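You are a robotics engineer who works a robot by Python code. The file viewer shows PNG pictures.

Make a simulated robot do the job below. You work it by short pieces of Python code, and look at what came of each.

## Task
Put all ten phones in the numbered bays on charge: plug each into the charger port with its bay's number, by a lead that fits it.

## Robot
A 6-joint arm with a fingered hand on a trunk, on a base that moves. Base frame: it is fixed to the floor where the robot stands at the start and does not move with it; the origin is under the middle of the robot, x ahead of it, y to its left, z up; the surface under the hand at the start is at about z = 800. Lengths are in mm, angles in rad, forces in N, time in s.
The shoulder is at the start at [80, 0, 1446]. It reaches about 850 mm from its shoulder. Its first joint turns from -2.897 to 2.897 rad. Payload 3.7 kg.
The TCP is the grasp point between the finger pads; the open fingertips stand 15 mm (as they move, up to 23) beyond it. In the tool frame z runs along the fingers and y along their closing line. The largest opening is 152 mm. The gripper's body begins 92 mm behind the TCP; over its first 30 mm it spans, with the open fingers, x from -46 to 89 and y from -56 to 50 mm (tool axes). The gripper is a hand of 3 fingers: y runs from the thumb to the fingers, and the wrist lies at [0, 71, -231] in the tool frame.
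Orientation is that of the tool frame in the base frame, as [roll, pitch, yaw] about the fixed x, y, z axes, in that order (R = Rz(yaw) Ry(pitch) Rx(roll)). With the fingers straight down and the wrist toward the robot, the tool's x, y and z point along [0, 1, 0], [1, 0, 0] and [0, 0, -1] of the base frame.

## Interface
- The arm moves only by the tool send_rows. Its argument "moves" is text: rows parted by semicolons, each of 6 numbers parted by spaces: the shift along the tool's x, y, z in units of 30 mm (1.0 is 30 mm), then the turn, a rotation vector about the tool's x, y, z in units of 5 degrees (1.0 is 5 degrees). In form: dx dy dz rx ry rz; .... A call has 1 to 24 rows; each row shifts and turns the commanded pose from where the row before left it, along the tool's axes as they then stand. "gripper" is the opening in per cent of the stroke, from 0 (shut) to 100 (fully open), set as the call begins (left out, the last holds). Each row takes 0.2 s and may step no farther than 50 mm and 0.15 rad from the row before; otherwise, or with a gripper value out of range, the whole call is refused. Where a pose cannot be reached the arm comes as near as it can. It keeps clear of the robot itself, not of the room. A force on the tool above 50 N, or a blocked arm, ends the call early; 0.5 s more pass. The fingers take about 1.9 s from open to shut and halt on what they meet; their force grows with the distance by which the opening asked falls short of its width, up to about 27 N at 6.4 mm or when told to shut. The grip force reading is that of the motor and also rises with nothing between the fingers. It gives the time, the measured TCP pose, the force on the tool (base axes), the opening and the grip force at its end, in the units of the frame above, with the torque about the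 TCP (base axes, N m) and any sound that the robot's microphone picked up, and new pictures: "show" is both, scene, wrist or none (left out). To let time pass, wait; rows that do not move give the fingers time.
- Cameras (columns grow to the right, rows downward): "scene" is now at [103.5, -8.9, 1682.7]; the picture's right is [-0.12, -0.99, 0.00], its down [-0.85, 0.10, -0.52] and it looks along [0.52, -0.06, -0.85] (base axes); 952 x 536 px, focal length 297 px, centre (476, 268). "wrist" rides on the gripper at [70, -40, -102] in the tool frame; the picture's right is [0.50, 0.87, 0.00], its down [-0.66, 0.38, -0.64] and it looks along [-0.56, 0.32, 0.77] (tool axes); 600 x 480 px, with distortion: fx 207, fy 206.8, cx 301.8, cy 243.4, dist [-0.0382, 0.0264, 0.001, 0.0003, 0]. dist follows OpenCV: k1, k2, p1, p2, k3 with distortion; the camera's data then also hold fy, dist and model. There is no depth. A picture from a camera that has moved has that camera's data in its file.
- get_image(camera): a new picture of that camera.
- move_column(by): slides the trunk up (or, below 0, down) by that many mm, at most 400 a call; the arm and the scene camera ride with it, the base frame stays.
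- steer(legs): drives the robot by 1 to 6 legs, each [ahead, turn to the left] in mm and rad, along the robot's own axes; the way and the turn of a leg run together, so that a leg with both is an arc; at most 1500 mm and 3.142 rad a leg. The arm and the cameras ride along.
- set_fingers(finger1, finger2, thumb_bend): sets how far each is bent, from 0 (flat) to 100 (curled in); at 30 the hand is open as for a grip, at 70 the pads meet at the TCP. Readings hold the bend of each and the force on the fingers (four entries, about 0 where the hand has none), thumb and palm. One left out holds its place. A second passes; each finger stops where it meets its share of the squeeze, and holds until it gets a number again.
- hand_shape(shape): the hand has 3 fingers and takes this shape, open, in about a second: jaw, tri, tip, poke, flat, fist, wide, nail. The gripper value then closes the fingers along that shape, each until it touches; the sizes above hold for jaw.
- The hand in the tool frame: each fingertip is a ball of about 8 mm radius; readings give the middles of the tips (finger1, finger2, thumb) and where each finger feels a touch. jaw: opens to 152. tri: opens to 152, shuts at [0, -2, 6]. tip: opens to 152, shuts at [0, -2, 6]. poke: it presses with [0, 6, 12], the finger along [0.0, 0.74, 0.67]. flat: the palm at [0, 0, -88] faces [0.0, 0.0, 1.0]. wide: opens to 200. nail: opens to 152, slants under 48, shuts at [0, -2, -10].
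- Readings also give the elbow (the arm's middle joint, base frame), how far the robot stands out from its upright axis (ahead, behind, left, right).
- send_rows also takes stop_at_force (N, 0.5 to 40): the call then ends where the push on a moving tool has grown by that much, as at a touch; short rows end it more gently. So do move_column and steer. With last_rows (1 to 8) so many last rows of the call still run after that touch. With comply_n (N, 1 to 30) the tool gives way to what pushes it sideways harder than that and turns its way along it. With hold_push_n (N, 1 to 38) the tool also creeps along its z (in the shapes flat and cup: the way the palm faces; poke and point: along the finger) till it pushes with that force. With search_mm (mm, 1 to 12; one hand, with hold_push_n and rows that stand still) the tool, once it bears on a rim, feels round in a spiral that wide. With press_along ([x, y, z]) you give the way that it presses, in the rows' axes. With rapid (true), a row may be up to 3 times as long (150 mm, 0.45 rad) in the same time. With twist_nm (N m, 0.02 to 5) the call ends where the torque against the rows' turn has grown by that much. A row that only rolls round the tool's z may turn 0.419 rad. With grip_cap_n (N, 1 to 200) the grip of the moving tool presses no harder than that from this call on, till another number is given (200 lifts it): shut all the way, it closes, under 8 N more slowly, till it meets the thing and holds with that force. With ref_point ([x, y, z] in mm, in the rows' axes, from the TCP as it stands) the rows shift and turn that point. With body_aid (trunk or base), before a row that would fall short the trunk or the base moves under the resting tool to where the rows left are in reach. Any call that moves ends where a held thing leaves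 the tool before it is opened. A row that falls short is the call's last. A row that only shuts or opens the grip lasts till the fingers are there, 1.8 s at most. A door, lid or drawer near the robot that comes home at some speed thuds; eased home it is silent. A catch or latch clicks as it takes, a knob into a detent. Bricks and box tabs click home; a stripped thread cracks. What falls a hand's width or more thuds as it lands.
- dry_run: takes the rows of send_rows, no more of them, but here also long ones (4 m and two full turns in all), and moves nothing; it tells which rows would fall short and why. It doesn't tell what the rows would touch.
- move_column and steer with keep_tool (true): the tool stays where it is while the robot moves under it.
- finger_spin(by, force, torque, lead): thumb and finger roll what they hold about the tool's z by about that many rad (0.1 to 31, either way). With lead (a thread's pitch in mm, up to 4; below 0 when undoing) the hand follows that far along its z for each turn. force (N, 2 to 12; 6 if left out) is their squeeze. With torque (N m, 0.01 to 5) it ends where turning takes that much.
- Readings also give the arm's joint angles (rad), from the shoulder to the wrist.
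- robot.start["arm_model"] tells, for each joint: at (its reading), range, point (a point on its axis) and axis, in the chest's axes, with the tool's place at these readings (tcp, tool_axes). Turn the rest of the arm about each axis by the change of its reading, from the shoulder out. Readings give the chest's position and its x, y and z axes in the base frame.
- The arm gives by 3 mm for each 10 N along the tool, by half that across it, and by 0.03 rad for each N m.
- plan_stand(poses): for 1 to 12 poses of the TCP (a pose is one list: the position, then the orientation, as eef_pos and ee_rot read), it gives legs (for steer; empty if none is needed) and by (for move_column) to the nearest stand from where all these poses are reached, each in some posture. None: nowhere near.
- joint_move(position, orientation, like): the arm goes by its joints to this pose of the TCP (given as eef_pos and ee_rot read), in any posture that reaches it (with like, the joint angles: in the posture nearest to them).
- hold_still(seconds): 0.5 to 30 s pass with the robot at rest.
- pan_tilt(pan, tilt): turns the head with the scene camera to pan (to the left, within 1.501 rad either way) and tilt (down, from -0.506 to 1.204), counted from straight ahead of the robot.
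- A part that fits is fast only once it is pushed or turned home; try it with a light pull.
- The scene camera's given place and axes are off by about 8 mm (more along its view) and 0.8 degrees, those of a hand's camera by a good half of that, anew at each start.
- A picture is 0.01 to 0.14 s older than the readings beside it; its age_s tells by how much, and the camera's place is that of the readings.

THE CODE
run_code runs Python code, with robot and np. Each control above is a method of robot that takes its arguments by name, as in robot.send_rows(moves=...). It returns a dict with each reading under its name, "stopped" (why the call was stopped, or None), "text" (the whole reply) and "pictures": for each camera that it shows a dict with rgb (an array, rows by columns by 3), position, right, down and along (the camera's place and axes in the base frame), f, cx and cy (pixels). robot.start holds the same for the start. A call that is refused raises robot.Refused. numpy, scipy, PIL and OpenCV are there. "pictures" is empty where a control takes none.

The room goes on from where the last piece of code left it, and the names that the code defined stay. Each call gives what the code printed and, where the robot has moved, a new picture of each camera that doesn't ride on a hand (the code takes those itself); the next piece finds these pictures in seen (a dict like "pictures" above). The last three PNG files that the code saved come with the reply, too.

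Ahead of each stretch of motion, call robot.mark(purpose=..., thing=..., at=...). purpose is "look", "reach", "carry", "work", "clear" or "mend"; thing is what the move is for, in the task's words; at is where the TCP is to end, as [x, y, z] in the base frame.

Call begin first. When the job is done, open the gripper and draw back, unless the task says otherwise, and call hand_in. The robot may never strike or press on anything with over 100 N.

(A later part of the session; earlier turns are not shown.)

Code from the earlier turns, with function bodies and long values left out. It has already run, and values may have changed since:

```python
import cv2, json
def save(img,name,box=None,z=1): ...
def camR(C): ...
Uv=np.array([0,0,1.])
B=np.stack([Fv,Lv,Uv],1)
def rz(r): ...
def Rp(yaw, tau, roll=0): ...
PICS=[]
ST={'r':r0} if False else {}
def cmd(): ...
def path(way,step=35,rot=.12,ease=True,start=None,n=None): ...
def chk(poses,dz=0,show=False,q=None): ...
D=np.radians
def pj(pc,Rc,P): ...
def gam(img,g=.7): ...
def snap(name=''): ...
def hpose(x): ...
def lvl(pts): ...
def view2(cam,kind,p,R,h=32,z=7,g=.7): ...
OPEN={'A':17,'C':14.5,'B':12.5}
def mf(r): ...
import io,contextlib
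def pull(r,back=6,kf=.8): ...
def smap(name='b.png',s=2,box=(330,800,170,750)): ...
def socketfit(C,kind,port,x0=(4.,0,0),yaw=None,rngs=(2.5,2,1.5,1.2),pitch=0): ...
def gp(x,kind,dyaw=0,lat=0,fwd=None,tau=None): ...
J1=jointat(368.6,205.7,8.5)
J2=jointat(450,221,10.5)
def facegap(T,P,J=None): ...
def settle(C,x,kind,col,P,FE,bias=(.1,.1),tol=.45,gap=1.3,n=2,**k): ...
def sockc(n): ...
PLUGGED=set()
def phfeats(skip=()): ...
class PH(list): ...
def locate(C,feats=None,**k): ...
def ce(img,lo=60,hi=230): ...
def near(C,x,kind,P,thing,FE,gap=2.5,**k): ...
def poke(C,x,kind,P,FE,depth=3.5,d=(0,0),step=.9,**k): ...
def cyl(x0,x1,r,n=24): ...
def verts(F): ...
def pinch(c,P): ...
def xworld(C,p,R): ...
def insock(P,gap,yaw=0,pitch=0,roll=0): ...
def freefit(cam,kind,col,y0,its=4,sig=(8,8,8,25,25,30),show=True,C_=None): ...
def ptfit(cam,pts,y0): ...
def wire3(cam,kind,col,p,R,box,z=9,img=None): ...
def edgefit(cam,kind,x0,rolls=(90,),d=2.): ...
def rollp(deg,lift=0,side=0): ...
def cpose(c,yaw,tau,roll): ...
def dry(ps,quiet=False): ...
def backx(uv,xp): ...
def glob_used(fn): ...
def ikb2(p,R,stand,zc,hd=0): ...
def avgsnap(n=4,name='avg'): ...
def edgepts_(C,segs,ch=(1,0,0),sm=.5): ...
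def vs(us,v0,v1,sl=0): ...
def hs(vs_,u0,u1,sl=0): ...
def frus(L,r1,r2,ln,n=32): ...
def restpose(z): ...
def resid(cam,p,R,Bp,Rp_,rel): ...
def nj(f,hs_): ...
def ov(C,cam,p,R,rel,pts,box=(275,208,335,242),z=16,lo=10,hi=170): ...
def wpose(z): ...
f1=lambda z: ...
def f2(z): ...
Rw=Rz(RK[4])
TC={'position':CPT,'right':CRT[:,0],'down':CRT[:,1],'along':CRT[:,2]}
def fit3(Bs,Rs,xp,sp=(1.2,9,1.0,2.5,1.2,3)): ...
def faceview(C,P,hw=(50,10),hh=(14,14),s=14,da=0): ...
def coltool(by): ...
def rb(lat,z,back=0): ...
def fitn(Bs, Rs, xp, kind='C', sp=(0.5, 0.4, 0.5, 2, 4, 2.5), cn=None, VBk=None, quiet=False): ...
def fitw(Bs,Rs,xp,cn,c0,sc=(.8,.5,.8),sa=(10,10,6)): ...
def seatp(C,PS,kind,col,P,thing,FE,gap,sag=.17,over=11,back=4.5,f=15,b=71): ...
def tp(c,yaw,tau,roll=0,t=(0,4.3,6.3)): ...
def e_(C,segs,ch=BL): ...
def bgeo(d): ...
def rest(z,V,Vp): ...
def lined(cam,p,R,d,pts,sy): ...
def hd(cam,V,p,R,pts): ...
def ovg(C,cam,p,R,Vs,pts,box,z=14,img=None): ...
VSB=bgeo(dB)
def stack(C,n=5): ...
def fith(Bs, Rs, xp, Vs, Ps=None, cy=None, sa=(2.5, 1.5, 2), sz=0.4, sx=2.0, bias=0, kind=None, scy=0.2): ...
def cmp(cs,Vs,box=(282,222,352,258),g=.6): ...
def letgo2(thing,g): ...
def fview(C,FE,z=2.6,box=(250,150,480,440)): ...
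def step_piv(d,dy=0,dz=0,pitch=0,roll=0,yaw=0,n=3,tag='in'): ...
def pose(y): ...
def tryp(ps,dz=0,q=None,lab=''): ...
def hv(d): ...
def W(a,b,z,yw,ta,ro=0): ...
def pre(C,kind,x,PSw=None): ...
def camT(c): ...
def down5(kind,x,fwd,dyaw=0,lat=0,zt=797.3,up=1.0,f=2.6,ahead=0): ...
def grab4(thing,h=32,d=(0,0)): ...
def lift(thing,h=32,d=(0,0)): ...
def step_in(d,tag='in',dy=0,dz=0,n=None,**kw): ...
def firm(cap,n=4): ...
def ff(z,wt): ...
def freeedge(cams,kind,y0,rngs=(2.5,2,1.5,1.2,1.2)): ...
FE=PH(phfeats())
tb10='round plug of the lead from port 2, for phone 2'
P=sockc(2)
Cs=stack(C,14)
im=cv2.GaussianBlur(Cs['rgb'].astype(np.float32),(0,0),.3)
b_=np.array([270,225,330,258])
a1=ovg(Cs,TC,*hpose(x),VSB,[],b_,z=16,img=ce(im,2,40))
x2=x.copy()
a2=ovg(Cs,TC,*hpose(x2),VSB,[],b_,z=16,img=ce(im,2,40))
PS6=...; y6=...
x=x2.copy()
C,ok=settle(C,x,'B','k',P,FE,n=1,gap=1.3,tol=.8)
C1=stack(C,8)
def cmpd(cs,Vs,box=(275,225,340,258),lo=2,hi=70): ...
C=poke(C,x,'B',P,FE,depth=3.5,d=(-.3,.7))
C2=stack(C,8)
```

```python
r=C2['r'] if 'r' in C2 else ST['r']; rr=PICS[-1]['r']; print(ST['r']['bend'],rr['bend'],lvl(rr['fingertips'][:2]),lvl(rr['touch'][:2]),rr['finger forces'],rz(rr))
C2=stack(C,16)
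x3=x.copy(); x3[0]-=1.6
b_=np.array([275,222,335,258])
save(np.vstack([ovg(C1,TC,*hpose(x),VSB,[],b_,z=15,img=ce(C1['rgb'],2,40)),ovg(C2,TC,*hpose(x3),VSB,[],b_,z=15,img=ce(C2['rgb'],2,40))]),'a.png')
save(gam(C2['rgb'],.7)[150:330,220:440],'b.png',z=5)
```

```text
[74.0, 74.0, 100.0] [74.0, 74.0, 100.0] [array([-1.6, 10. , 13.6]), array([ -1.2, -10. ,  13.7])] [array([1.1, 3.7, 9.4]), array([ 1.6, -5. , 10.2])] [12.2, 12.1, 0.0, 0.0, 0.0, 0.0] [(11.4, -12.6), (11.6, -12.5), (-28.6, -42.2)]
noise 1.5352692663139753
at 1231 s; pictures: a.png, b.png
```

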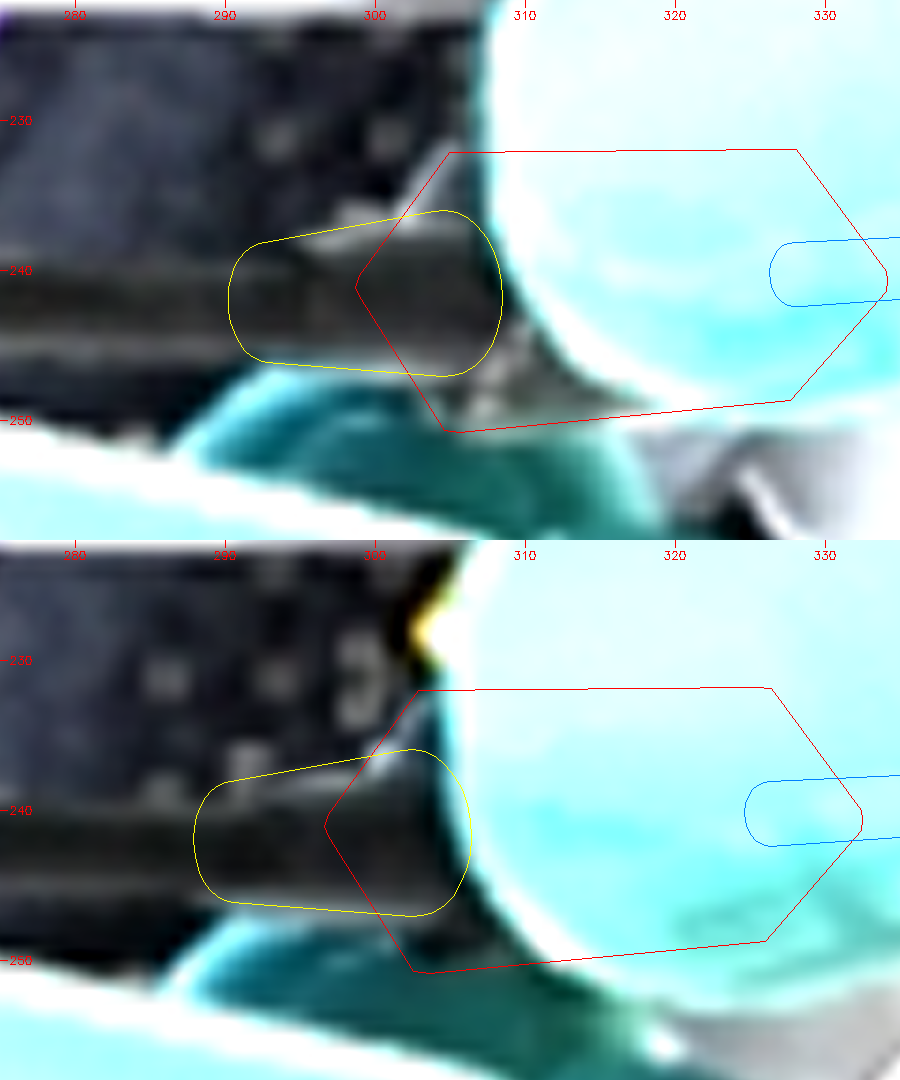

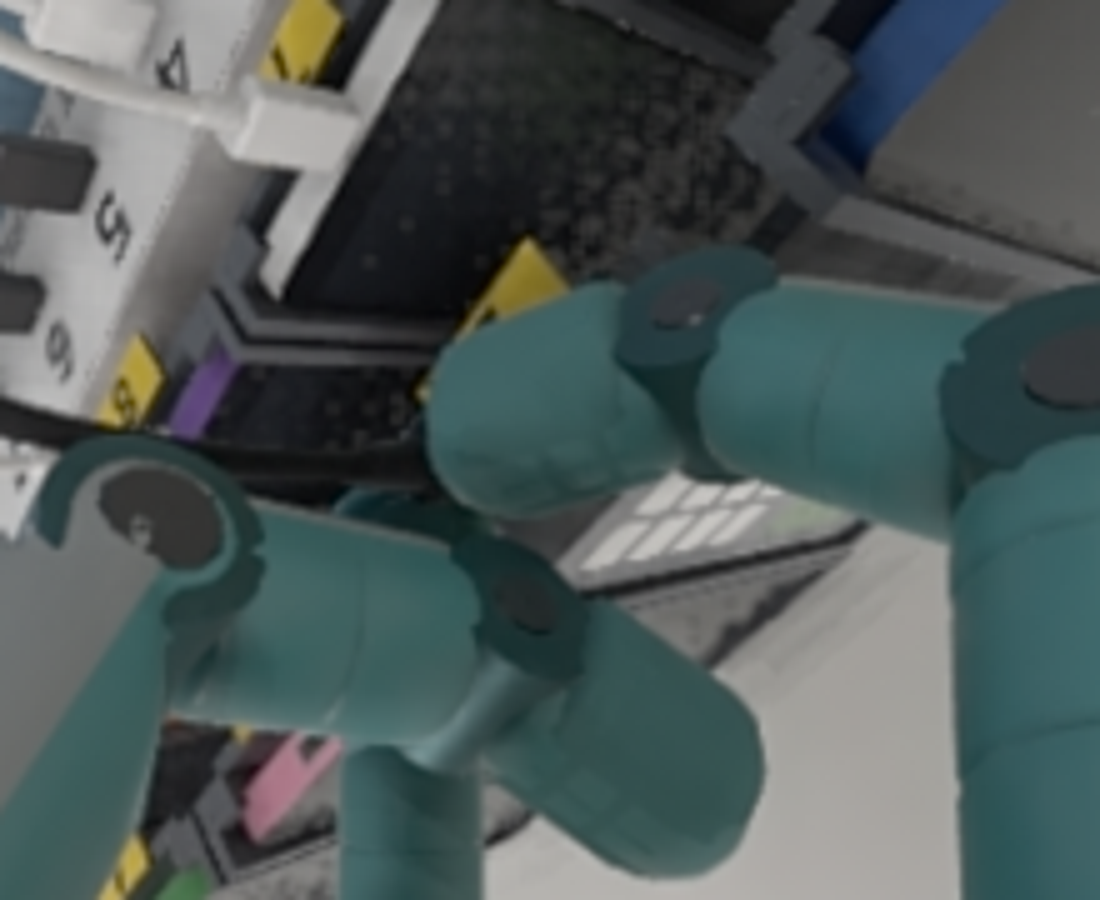

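```python
x=x3.copy()
C=step_in(2.5,dz=.3)
C3=stack(C,10)
save(np.vstack([ovg(c,TC,*hpose(x),VSB,[],b_,z=15,img=ce(c['rgb'],2,60)) for c in (C2,C3)]),'a.png')
```

```text
F [-2.41 -0.32 -0.34] T [-0.    0.03 -0.03] acts at y,z [-12. -12.]
None [13.9, 14.0] [74.0, 75.0] [array([-0.1,  4.8, 11.8]), array([ 0.2, -4.7, 11.6])] [array([-0.8, 10.7, 13.6]), array([ -1.2, -10. ,  13.7])]
tip-port (fwd,left,up) [ 5.69  0.06 -0.25] angle (roll,-pitch,yaw) [ 0.25 -0.25 -0.03]
noise 1.38081103337425
at 1233 s; pictures: scene, a.png
```

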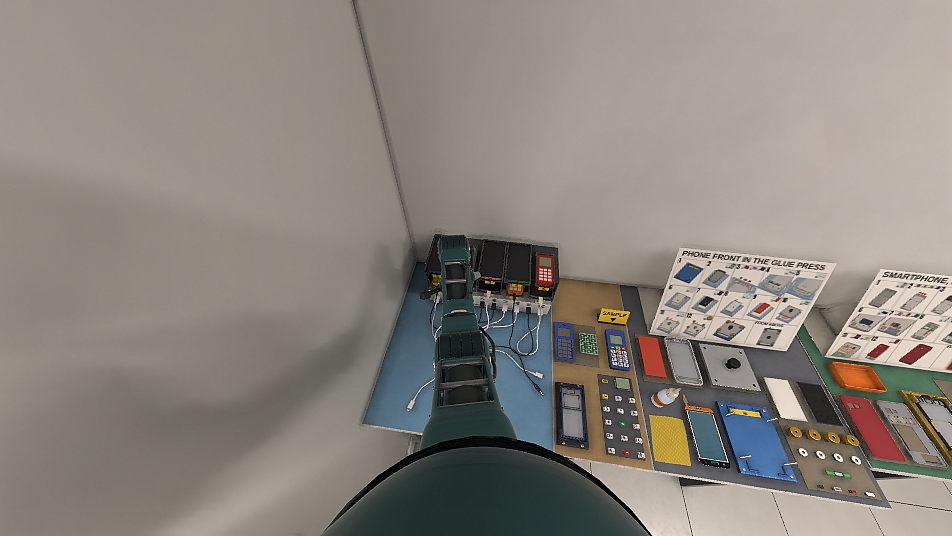

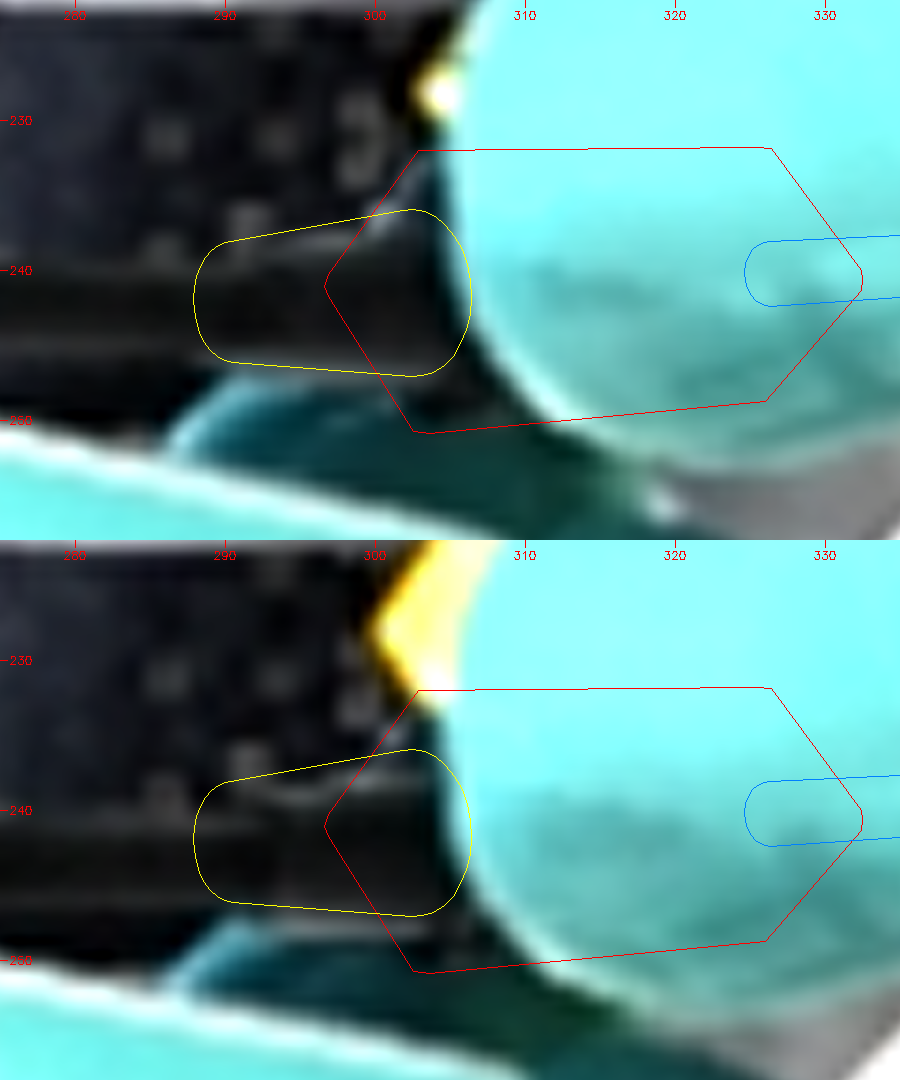

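```python
C=step_in(3.5,dz=-1.0)
C4=stack(C,10)
save(np.vstack([ovg(c,TC,*hpose(x),VSB,[],b_,z=15,img=ce(c['rgb'],2,60)) for c in (C3,C4)]),'a.png')
```

```text
F [-2.7  -0.15 -0.29] T [ 0.03 -0.03  0.02] acts at y,z [ 7. 12.]
None [14.4, 14.3] [74.0, 75.0] [array([ 0.8,  3.5, 12. ]), array([ 0.5, -5.7, 11.6])] [array([-0.8, 10.7, 13.6]), array([ -1.2, -10. ,  13.7])]
tip-port (fwd,left,up) [ 9.03  0.04 -0.18] angle (roll,-pitch,yaw) [ 0.24 -0.19  0.02]
noise 2.37055095790026
at 1234 s; pictures: scene, a.png
```

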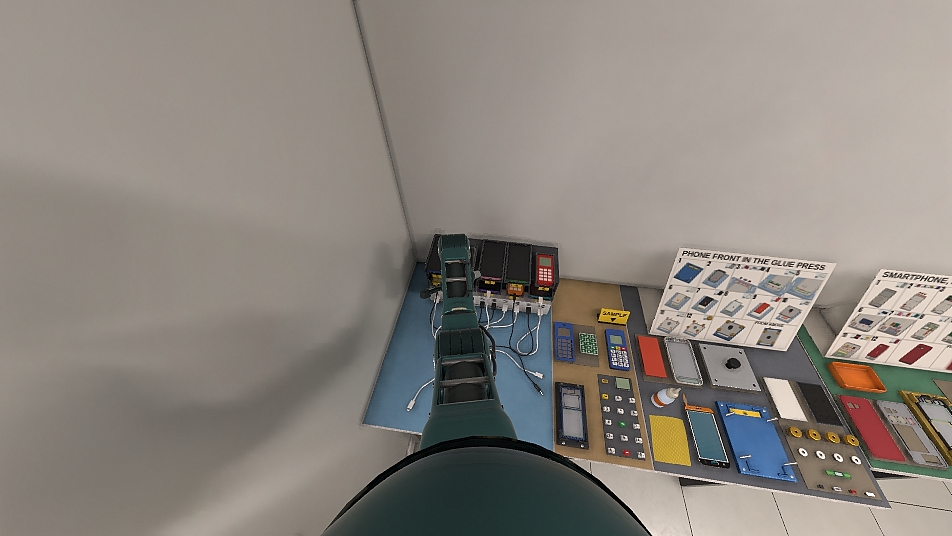

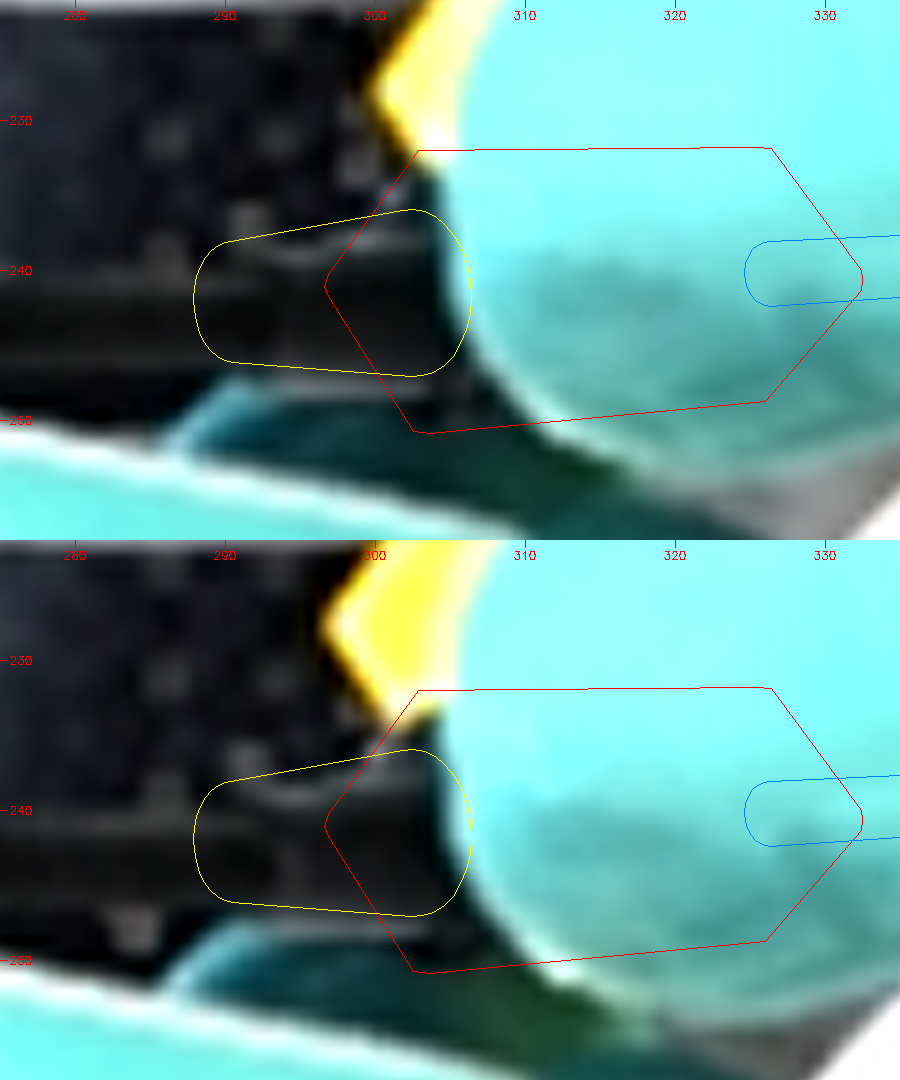

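```python
Tt=C['T']; T5=(Tt[0]+Rw@[5.5,0,0],Tt[1]); print(facegap(Tt,P),facegap(T5,P))
for j in (J1,J2): print(j,(Rw.T@(T5[0]+T5[1]@j-P)).round(1))
print([ (Rw.T@(T5[0]+T5[1]@np.array(t)-P)).round(1) for t in C['r']['fingertips']])
```

```text
[[np.float64(6.3), np.float64(12.3)], [np.float64(6.6), np.float64(12.8)]] [[np.float64(0.8), np.float64(6.8)], [np.float64(1.1), np.float64(7.3)]]
[ 35.28  20.37 -18.96] [-10.3  35.5  18.1]
[ 52.06  30.06 -47.88] [-18.3  52.1  47.6]
[array([-18.5,  11. ,   4.4]), array([-19. ,  -9.7,   4.4]), array([-16.6,  -0.2,  41.8])]
at 1234 s; pictures: none, as the robot has not moved
```

```python
C=step_in(8.5,dz=.2,n=7)
C5_=stack(C,8)
save(np.vstack([ovg(c,TC,*hpose(x),VSB,[],b_,z=15,img=ce(c['rgb'],2,80)) for c in (C4,C5_)]),'a.png')
```

```text
F [-8.22 -0.64  0.91] T [-0.   -0.1   0.05] acts at y,z [ 6. 12.]
None [17.0, 17.6] [75.0, 75.0] [array([ 0.5,  5.1, 11.8]), array([ 0.7, -4.9, 12.2])] [array([-0.8, 10.7, 13.6]), array([ -1.6, -10.3,  15. ])]
tip-port (fwd,left,up) [14.54  0.29 -1.23] angle (roll,-pitch,yaw) [ 0.22 -0.14  0.01]
noise 1.5808100743712732
at 1236 s; pictures: scene, a.png
```

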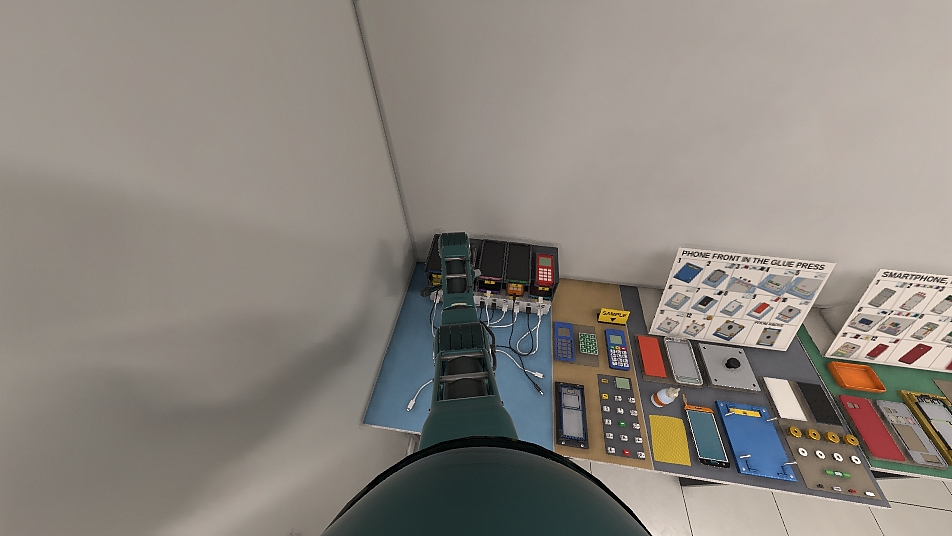

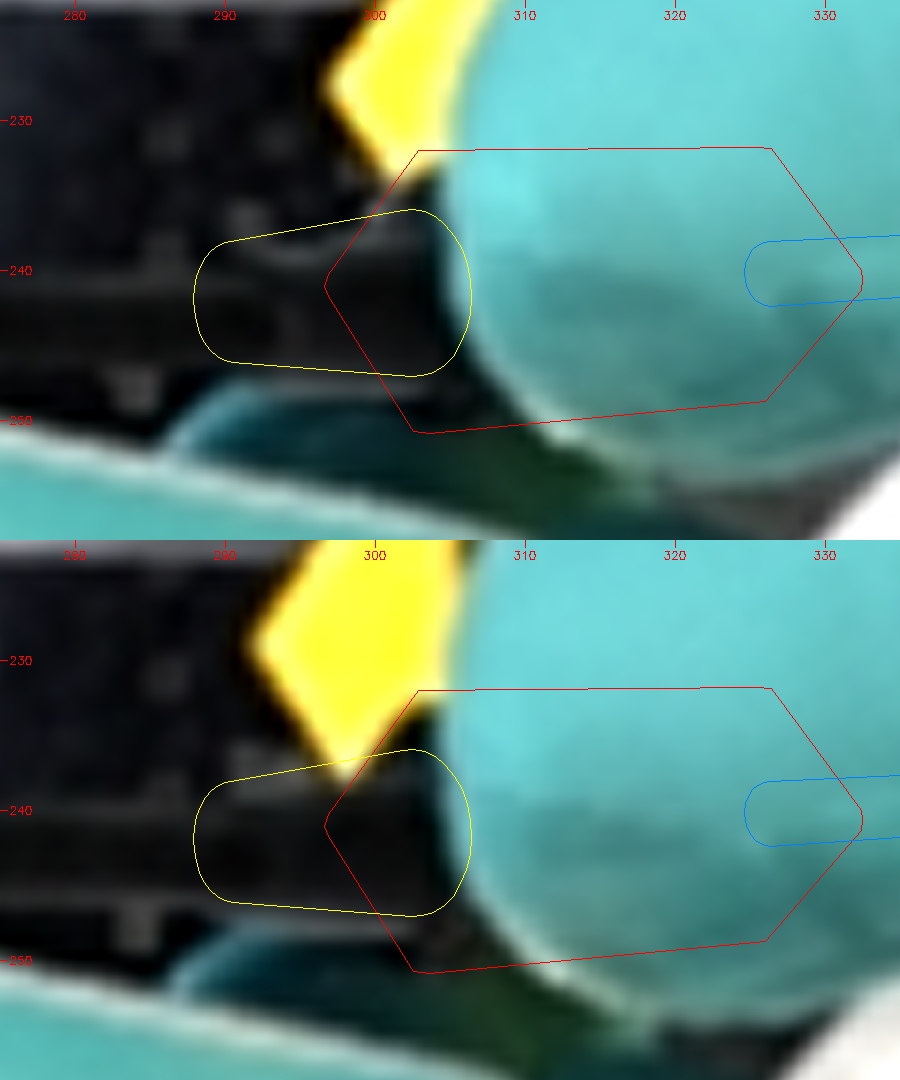

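```python
C=step_in(3.0,dz=.7,dy=-.2,n=3)
```

```text
{'heard': 'snap'}
F [-10.53  -0.43  -0.25] T [ 0.01 -0.16  0.01] acts at y,z [ 1. 15.]
snap [19.5, 19.4] [75.0, 75.0] [array([ 0.1,  4.2, 11.3]), array([-0. , -4.7, 12. ])] [array([-0.8, 10.7, 13.6]), array([ -1.6, -10.3,  15. ])]
tip-port (fwd,left,up) [15.39  0.17 -0.1 ] angle (roll,-pitch,yaw) [ 0.16 -0.02  0.07]
at 1238 s; pictures: scene
```

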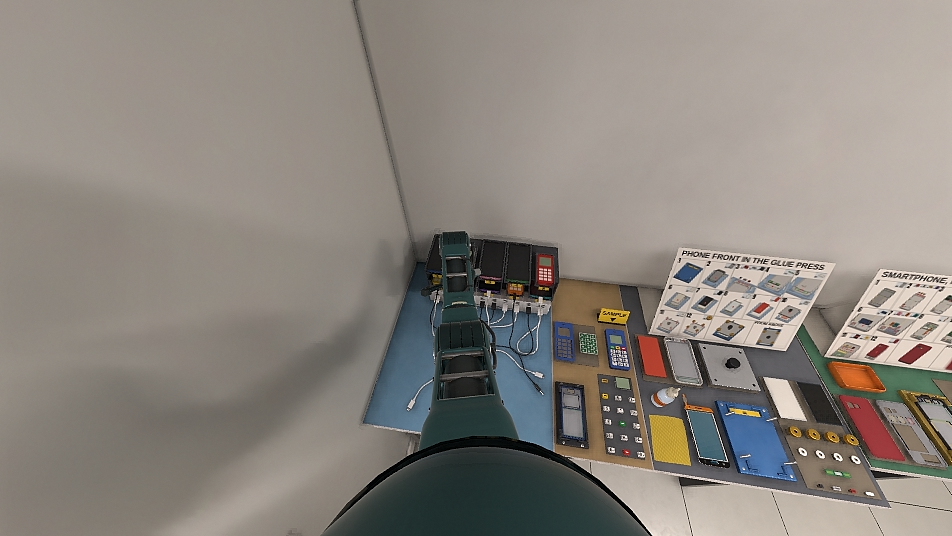

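```python
r=pull(ST['r'],3.5,kf=.62)
p,R=cmd(); print(chk([(p+[-12,0,29],R)])[:2])
r=letgo2(tb10,OPEN['C'])
C=snap('after2'); locate(C,FE,quiet=True)
with contextlib.redirect_stdout(io.StringIO()): y2,PS2=socketfit(C,'B',P,(0.3,0,0),rngs=(2.5,1.8,1.2))
print(y2)
save(np.hstack([view2(C['cam'],'B',*PS2,h=40,z=9),cv2.resize(gam(C['rgb'],.8),(900,720),interpolation=cv2.INTER_CUBIC)]),'a.png')
S=smap()
```

```text
pull t 1238.6 stop None p [730.61 508.85 970.7 ] err [ 3.7  -0.87  1.31] rerr [-0.13 -0.16 -0.07] F [ 3.52  0.31 -0.8 ] ff [11.8, 11.1, 0.1, 0.0, 0.0, 0.1] zc 1477.6
pull force [2.71 1.   0.07] None
(np.float64(0.139), np.float64(0.0))
let go t 1241.6 stop None p [719.02 509.72 996.5 ] err [ 3.02 -0.71 -1.92] rerr [-0.12 -0.1  -0.02] F [-0.15 -0.52 -0.4 ] ff [0.1, 0.0, 0.1, 0.0, 0.0, 0.1] zc 1477.5
[ 2.82  0.47 -0.9   0.06 -0.04  5.7 ]
at 1242 s; pictures: scene, a.png, b.png
```

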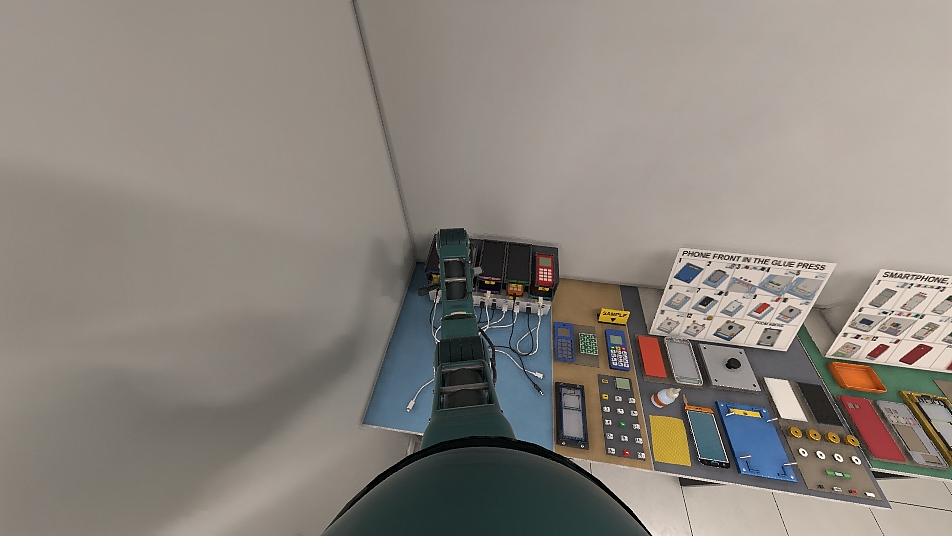

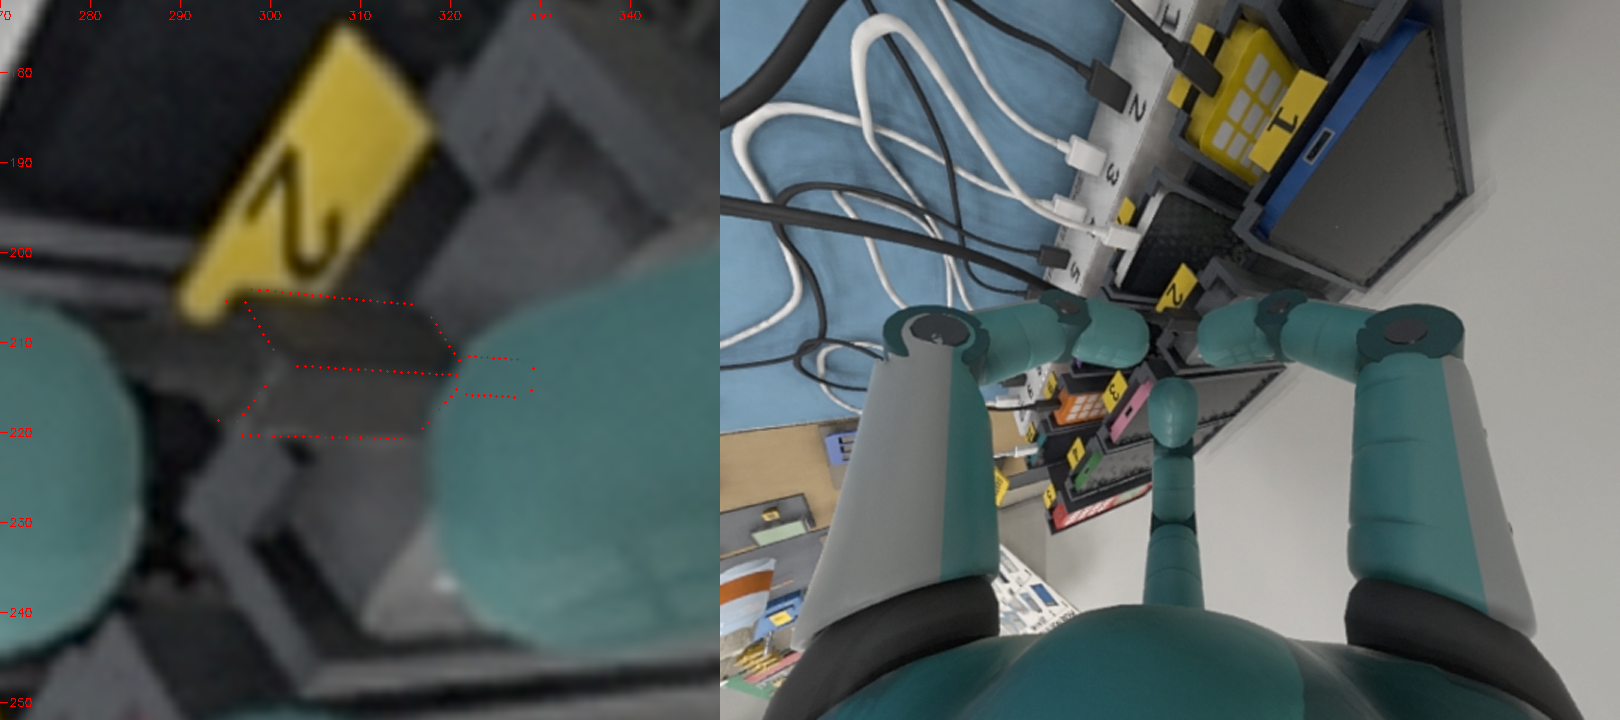

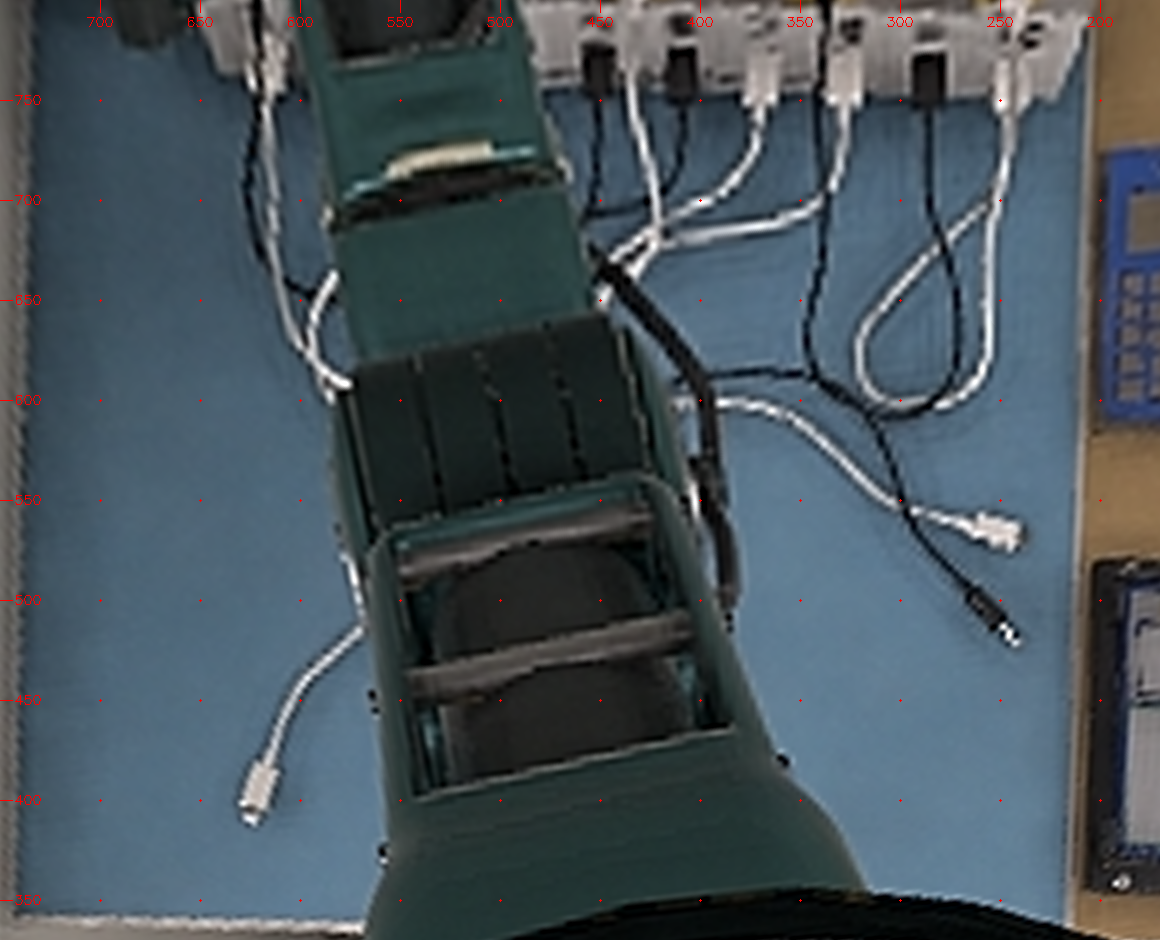

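```python
for i,c in enumerate(PICS):
    if 'T' in c and c['T'] is not None and c['T'][0][0]>660 and c['T'][0][2]>880 and i>380: print(i,c['name'],round(c['r']['time']) if 'time' in c['r'] else '',c['T'][0].round(0),end=' | ')
```

```text
383 pre  [707. 264. 899.] | 384 near  [721. 264. 899.] | 385 in  [724. 264. 899.] | 386 in  [724. 265. 899.] | 387 in  [725. 265. 900.] | 388 in  [727. 264. 900.] | 389 in  [728. 265. 900.] | 393 unload  [727. 264. 899.] | 394 hang  [715. 262. 927.] | 395 pads  [717. 265. 909.] | 396 pads  [717. 264. 910.] | 397 pads  [723. 264. 912.] | 398 after  [699. 264. 944.] | 404 pre  [704. 346. 903.] | 410 near  [715. 346. 901.] | 411 in  [721. 347. 901.] | 412 in  [724. 347. 901.] | 413 in  [727. 346. 901.] | 414 in  [729. 345. 901.] | 415 in  [731. 346. 900.] | 416 in  [731. 346. 900.] | 417 in  [731. 346. 900.] | 418 in  [732. 346. 901.] | 419 pull  [731. 346. 901.] | 420 after  [717. 346. 929.] | 507 front  [710. 508. 904.] | 512 near  [721. 511. 899.] | 513 trim  [722. 510. 897.] | 514 trim  [722. 511. 898.] | 515 in  [727. 510. 899.] | 522 in  [728. 509. 899.] | 523 firm  [728. 509. 899.] | 524 firm  [728. 509. 899.] | 525 firm  [728. 509. 899.] | 532 in  [728. 511. 903.] | 533 in  [729. 513. 903.] | 540 in  [729. 514. 903.] | 541 in  [727. 514. 903.] | 578 front7  [713. 510. 905.] | 591 near  [722. 511. 898.] | 592 trim  [723. 509. 899.] | 593 in  [726. 510. 899.] | 598 in  [727. 510. 899.] | 602 in  [728. 510. 899.] | 606 in  [728. 510. 899.] | 610 hang  [716. 510. 929.] | 611 pads  [719. 511. 907.] | 612 pads  [719. 510. 908.] | 613 pads  [725. 510. 911.] | 614 after7  [703. 511. 945.] | 645 front6  [700. 592. 906.] | 652 front6  [700. 592. 906.] | 659 near  [712. 594. 903.] | 660 trim  [714. 593. 903.] | 664 in  [718. 593. 901.] | 668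 in  [719. 592. 903.] | 672 in  [724. 592. 902.] | 676 in  [730. 592. 903.] | 680 after6  [715. 594. 930.] | 710 front2  [704. 510. 974.] | 731 near  [712. 511. 970.] | 740 in  [720. 510. 971.] | 765 in  [723. 510. 971.] | 776 in  [727. 510. 971.] | 787 in  [732. 511. 970.] | 796 in  [733. 510. 971.] | 797 after2  [718. 510. 997.] | def socketfit(C,kind,port,x0=(4.,0,0),yaw=None,rngs=(2.5,2,1.5,1.2),pitch=0):
    cam=C['cam']; Rw=Rz(RK[4] if yaw is None else yaw)@rv([0,-pitch,0]); x=np.r_[x0,0,0,0.]
at 1242 s; pictures: none, as the robot has not moved
```

```python
ims=[]
for i,n in ((420,9),(680,6),(797,2)):
    c=PICS[i]; y_,PS_=socketfit(c,'B',sockc(n),(1.0,0,0),rngs=(2.5,1.8,1.2))
    cam=c['cam']; uv=pj(cam['position'],camR(cam),np.array([sockc(n)]))[0]; bx=np.r_[uv-[40,28],uv+[16,34]].round().astype(int)
    p0,R0=insock(sockc(n),0,0,0,y_[5])
    im=ovg(c,cam,p0,R0,VSB[:1],[],bx,z=10,img=gam(c['rgb'],.55)); ims.append(im)
save(np.hstack(ims),'a.png')
```

```text
in socket: gap,yaw,pitch,dy,dz,roll [ 1.27 -1.15 -1.63  0.04 -0.01 -0.5 ] rms 0.27 84
in socket: gap,yaw,pitch,dy,dz,roll [ 1.33 -0.77 -1.83 -0.07  0.04 -8.49] rms 0.3 63
in socket: gap,yaw,pitch,dy,dz,roll [ 2.85  0.43 -0.97  0.06 -0.04  5.72] rms 0.28 79
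at 1242 s; pictures: a.png
```

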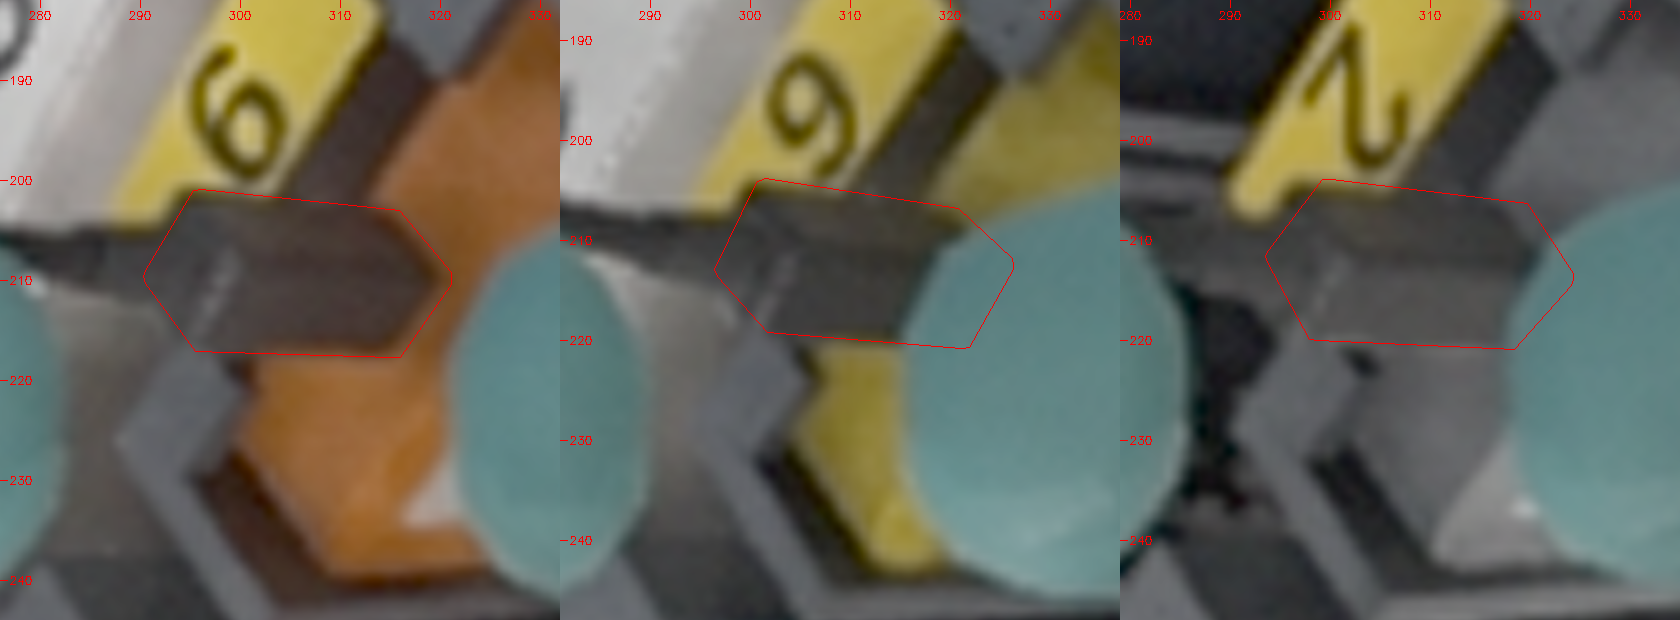

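```python
def face(c,n,da=0,s=9,w=42,h=(-24,20),g=.55,img=None):
    cam=c['cam']; P_=sockc(n); ys=np.arange(w,-w,-1/s); zs=np.arange(h[1],h[0],-1/s); Y,Z=np.meshgrid(ys,zs)
    X=P_+(Rw@np.stack([np.full(Y.size,da),Y.ravel(),Z.ravel()])).T; uv=pj(cam['position'],camR(cam),X).astype(np.float32)
    im=cv2.remap(gam(c['rgb'] if img is None else img,g).astype(np.uint8),uv[:,0].reshape(Y.shape),uv[:,1].reshape(Y.shape),cv2.INTER_CUBIC); im=np.ascontiguousarray(im)
    for y in range(-40,41,10): cv2.line(im,(int((w-y)*s),0),(int((w-y)*s),8),(255,0,0),1); cv2.putText(im,str(y),(int((w-y)*s)+2,18),0,.35,(255,0,0))
    for z in range(-20,20,5):
        for y in range(-40,41,5): cv2.circle(im,(int((w-y)*s),int((h[1]-z)*s)),1,(255,0,0),-1)
    cv2.putText(im,'%s n=%d cam %s'%(c['name'],n,(Rw.T@(cam['position']-P_)).round(0)),(5,im.shape[0]-5),0,.45,(0,255,0))
    return im
save(np.vstack([np.hstack([face(PICS[652],2),face(PICS[680],2)]),np.hstack([face(PICS[614],2),face(PICS[797],2)]),np.hstack([face(PICS[420],9),face(PICS[680],6)])]),'a.png')
```

```text
at 1242 s; pictures: a.png
```

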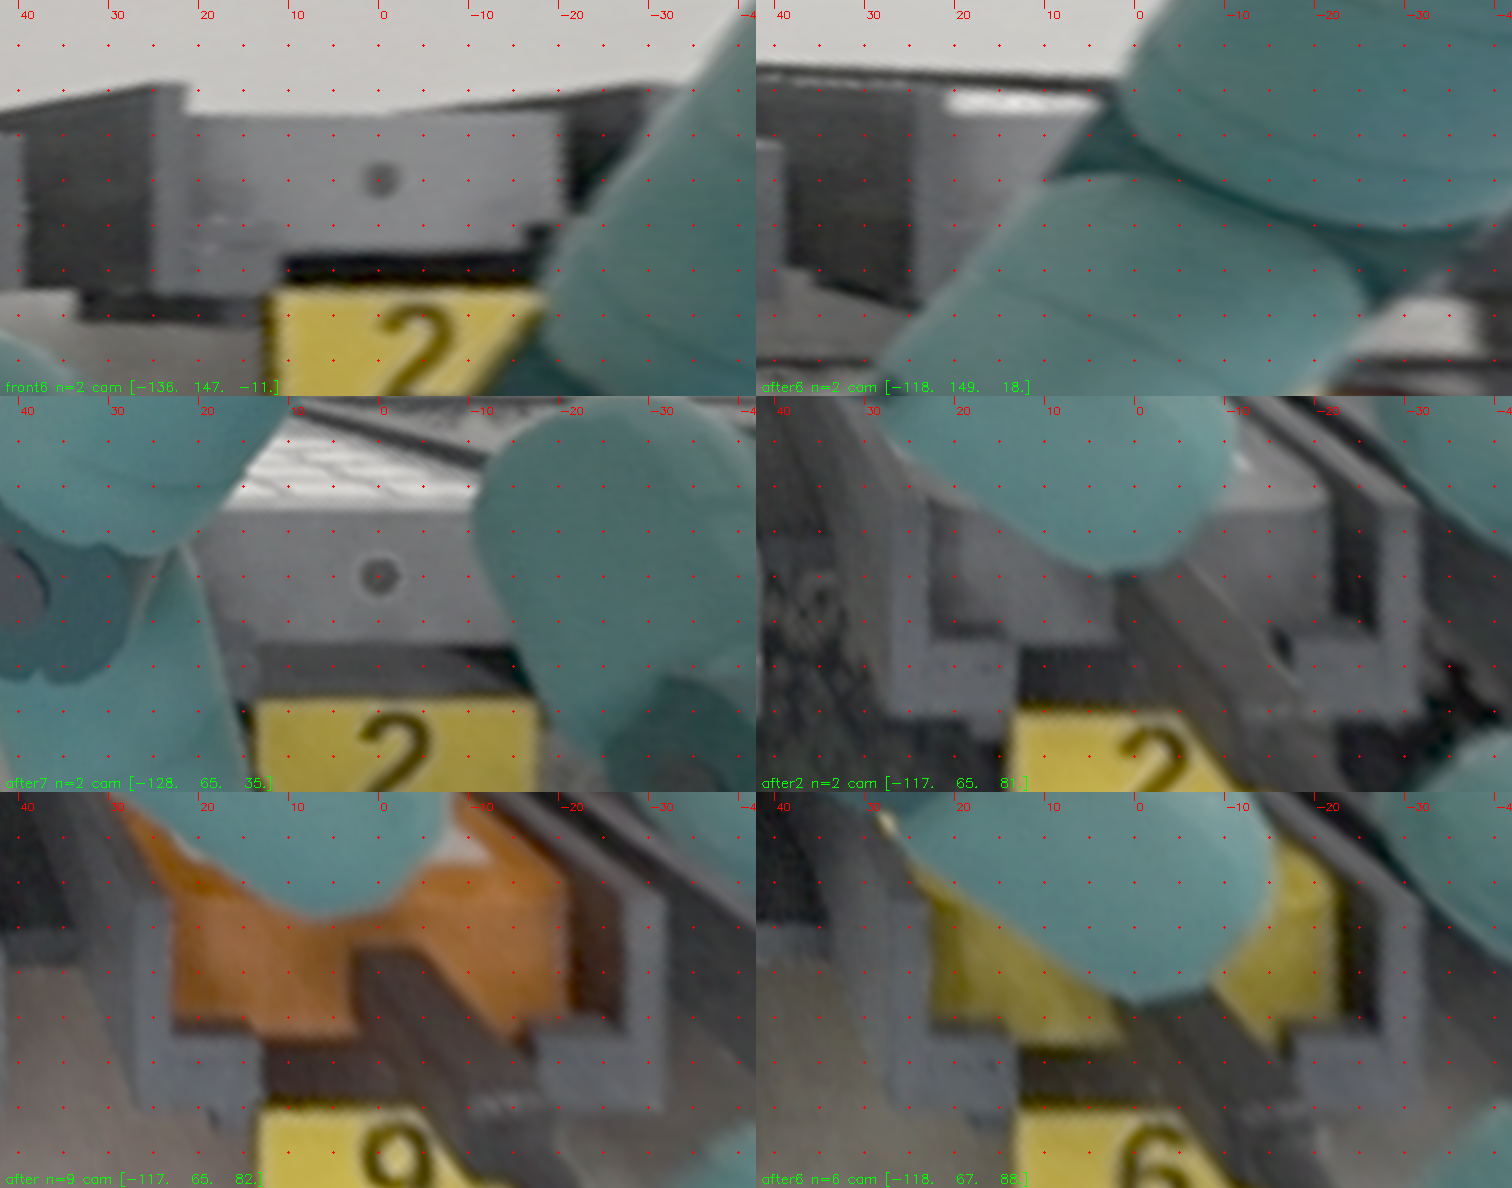

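```python
for i in (418,419,676,796): print(i,PICS[i]['name'],PICS[i]['T'][0].round(2),(B.T@np.array(PICS[i]['r']['eef_pos'])).round(2) if 'eef_pos' in PICS[i]['r'] else [k for k in PICS[i]['r']][:8],mf(PICS[i]['r']))
Cs=stack(C,10)
def top(c,n,dz=4.1,s=14,img=None):
    cam=c['cam']; P_=sockc(n); xs=np.arange(-34,6,1/s); ys=np.arange(12,-12,-1/s); X_,Y=np.meshgrid(xs,ys)
    X=P_+(Rw@np.stack([X_.ravel(),Y.ravel(),np.full(Y.size,dz)])).T; uv=pj(cam['position'],camR(cam),X).astype(np.float32)
    im=np.ascontiguousarray(cv2.remap(ce(c['rgb'] if img is None else img,0,70),uv[:,0].reshape(Y.shape),uv[:,1].reshape(Y.shape),cv2.INTER_LINEAR))
    for x_ in range(-30,6,5):
        cv2.putText(im,str(x_),(int((x_+34)*s)+2,12),0,.4,(255,0,0))
        for y in range(-10,11,5): cv2.circle(im,(int((x_+34)*s),int((12-y)*s)),1,(255,0,0),-1)
    return im
save(np.vstack([top(PICS[420],9),top(PICS[680],6),top(Cs,2)]),'a.png')
```

```text
418 in [732.24 345.71 900.99] [732.14 345.01 902.5 ] [-16.16   0.92   2.62]
419 pull [731.05 345.51 900.97] [729.83 345.78 900.3 ] [ 4.39  0.63 -1.46]
676 in [730.21 591.5  902.63] [731.33 591.71 902.3 ] [-9.81  1.32 -0.95]
796 in [732.91 510.43 970.86] [733.56 510.87 970.8 ] [-10.53  -0.43  -0.25]
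noise 3.0882320647492914
at 1242 s; pictures: a.png
```

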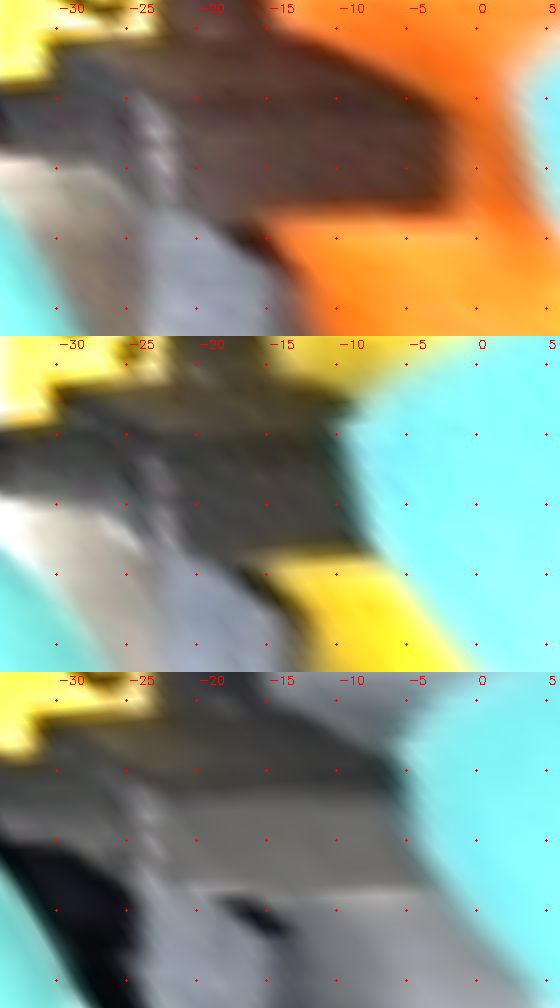

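```python
PLUGGED.add(2); FE=PH(phfeats())
tc1='USB-C plug of the lead from port 1, for phone 1'
xc=np.array([433,412,D(-130)])
G=gp(xc,'C',fwd=18.5); H=(G[0]+Uv*30,G[1]); print(H[0])
p,R=cmd()
way=[(p+[-45,-22,6],Rp(D(-12),D(41))),W(590,440,975,-50,38),W(490,425,905,-105,35),H]
ps=path(way,rot=.125,step=40); m,e,q=chk(ps); print(len(ps),m,e); print(q.round(2)[::3]); print(robot.start['arm_model'] if 0 else [j['range'] for j in robot.start['arm_model']['joints']] if 'joints' in robot.start['arm_model'] else robot.start['arm_model'])
dry(ps)
```

```text
[444.89 426.17 825.6 ]
20 0.105 0.0
[[-0.22  0.53  0.    1.28  0.02 -1.88  0.31]
 [-0.26  0.33  0.    1.58  0.   -1.9   0.68]
 [-0.27  0.26  0.    1.63  0.03 -1.9   1.07]
 [-0.29  0.21  0.    1.61  0.05 -1.82  1.46]
 [-0.29  0.18  0.    1.56  0.07 -1.71  1.83]
 [-0.26  0.14  0.    1.49  0.07 -1.58  2.17]
 [-0.24  0.12  0.    1.28  0.06 -1.32  2.47]]
{'at': [0.16284, 0.86673, 0.0, 0.45431, -0.11537, -2.0101, -0.17436], 'range': [[-2.86234, 2.86234], [-1.15192, 2.16421], [0.0, 0.0], [0.03491, 2.56563], [-2.86234, 2.86234], [-2.00713, 0.95993], [-3.00197, 3.00197]], 'point': [[79.9, 0.0, 98.3], [79.9, 0.0, 0.1], [157.0, -12.6, -66.2], [359.1, -45.8, -194.1], [430.6, -57.6, -248.8], [600.7, -85.5, -292.8], [555.7, -85.5, -346.4]], 'axis': [[0.0, 0.0, -1.0], [-0.1621, -0.9868, 0.0], [0.0, 0.0, 0.0], [-0.1621, -0.9868, 0.0], [0.9562, -0.1571, -0.2471], [-0.1329, -0.9848, 0.1115], [-0.6427, 0.0, -0.7661]], 'slides': [False, False, False, False, False, False, False], 'tcp': [530.0, -85.5, -523.3], 'tool_axes': [[0.0, 1.0, 0.0], [1.0, 0.0, 0.0001], [0.0001, 0.0, -1.0]]}
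dry: ok
at 1242 s; pictures: scene
```

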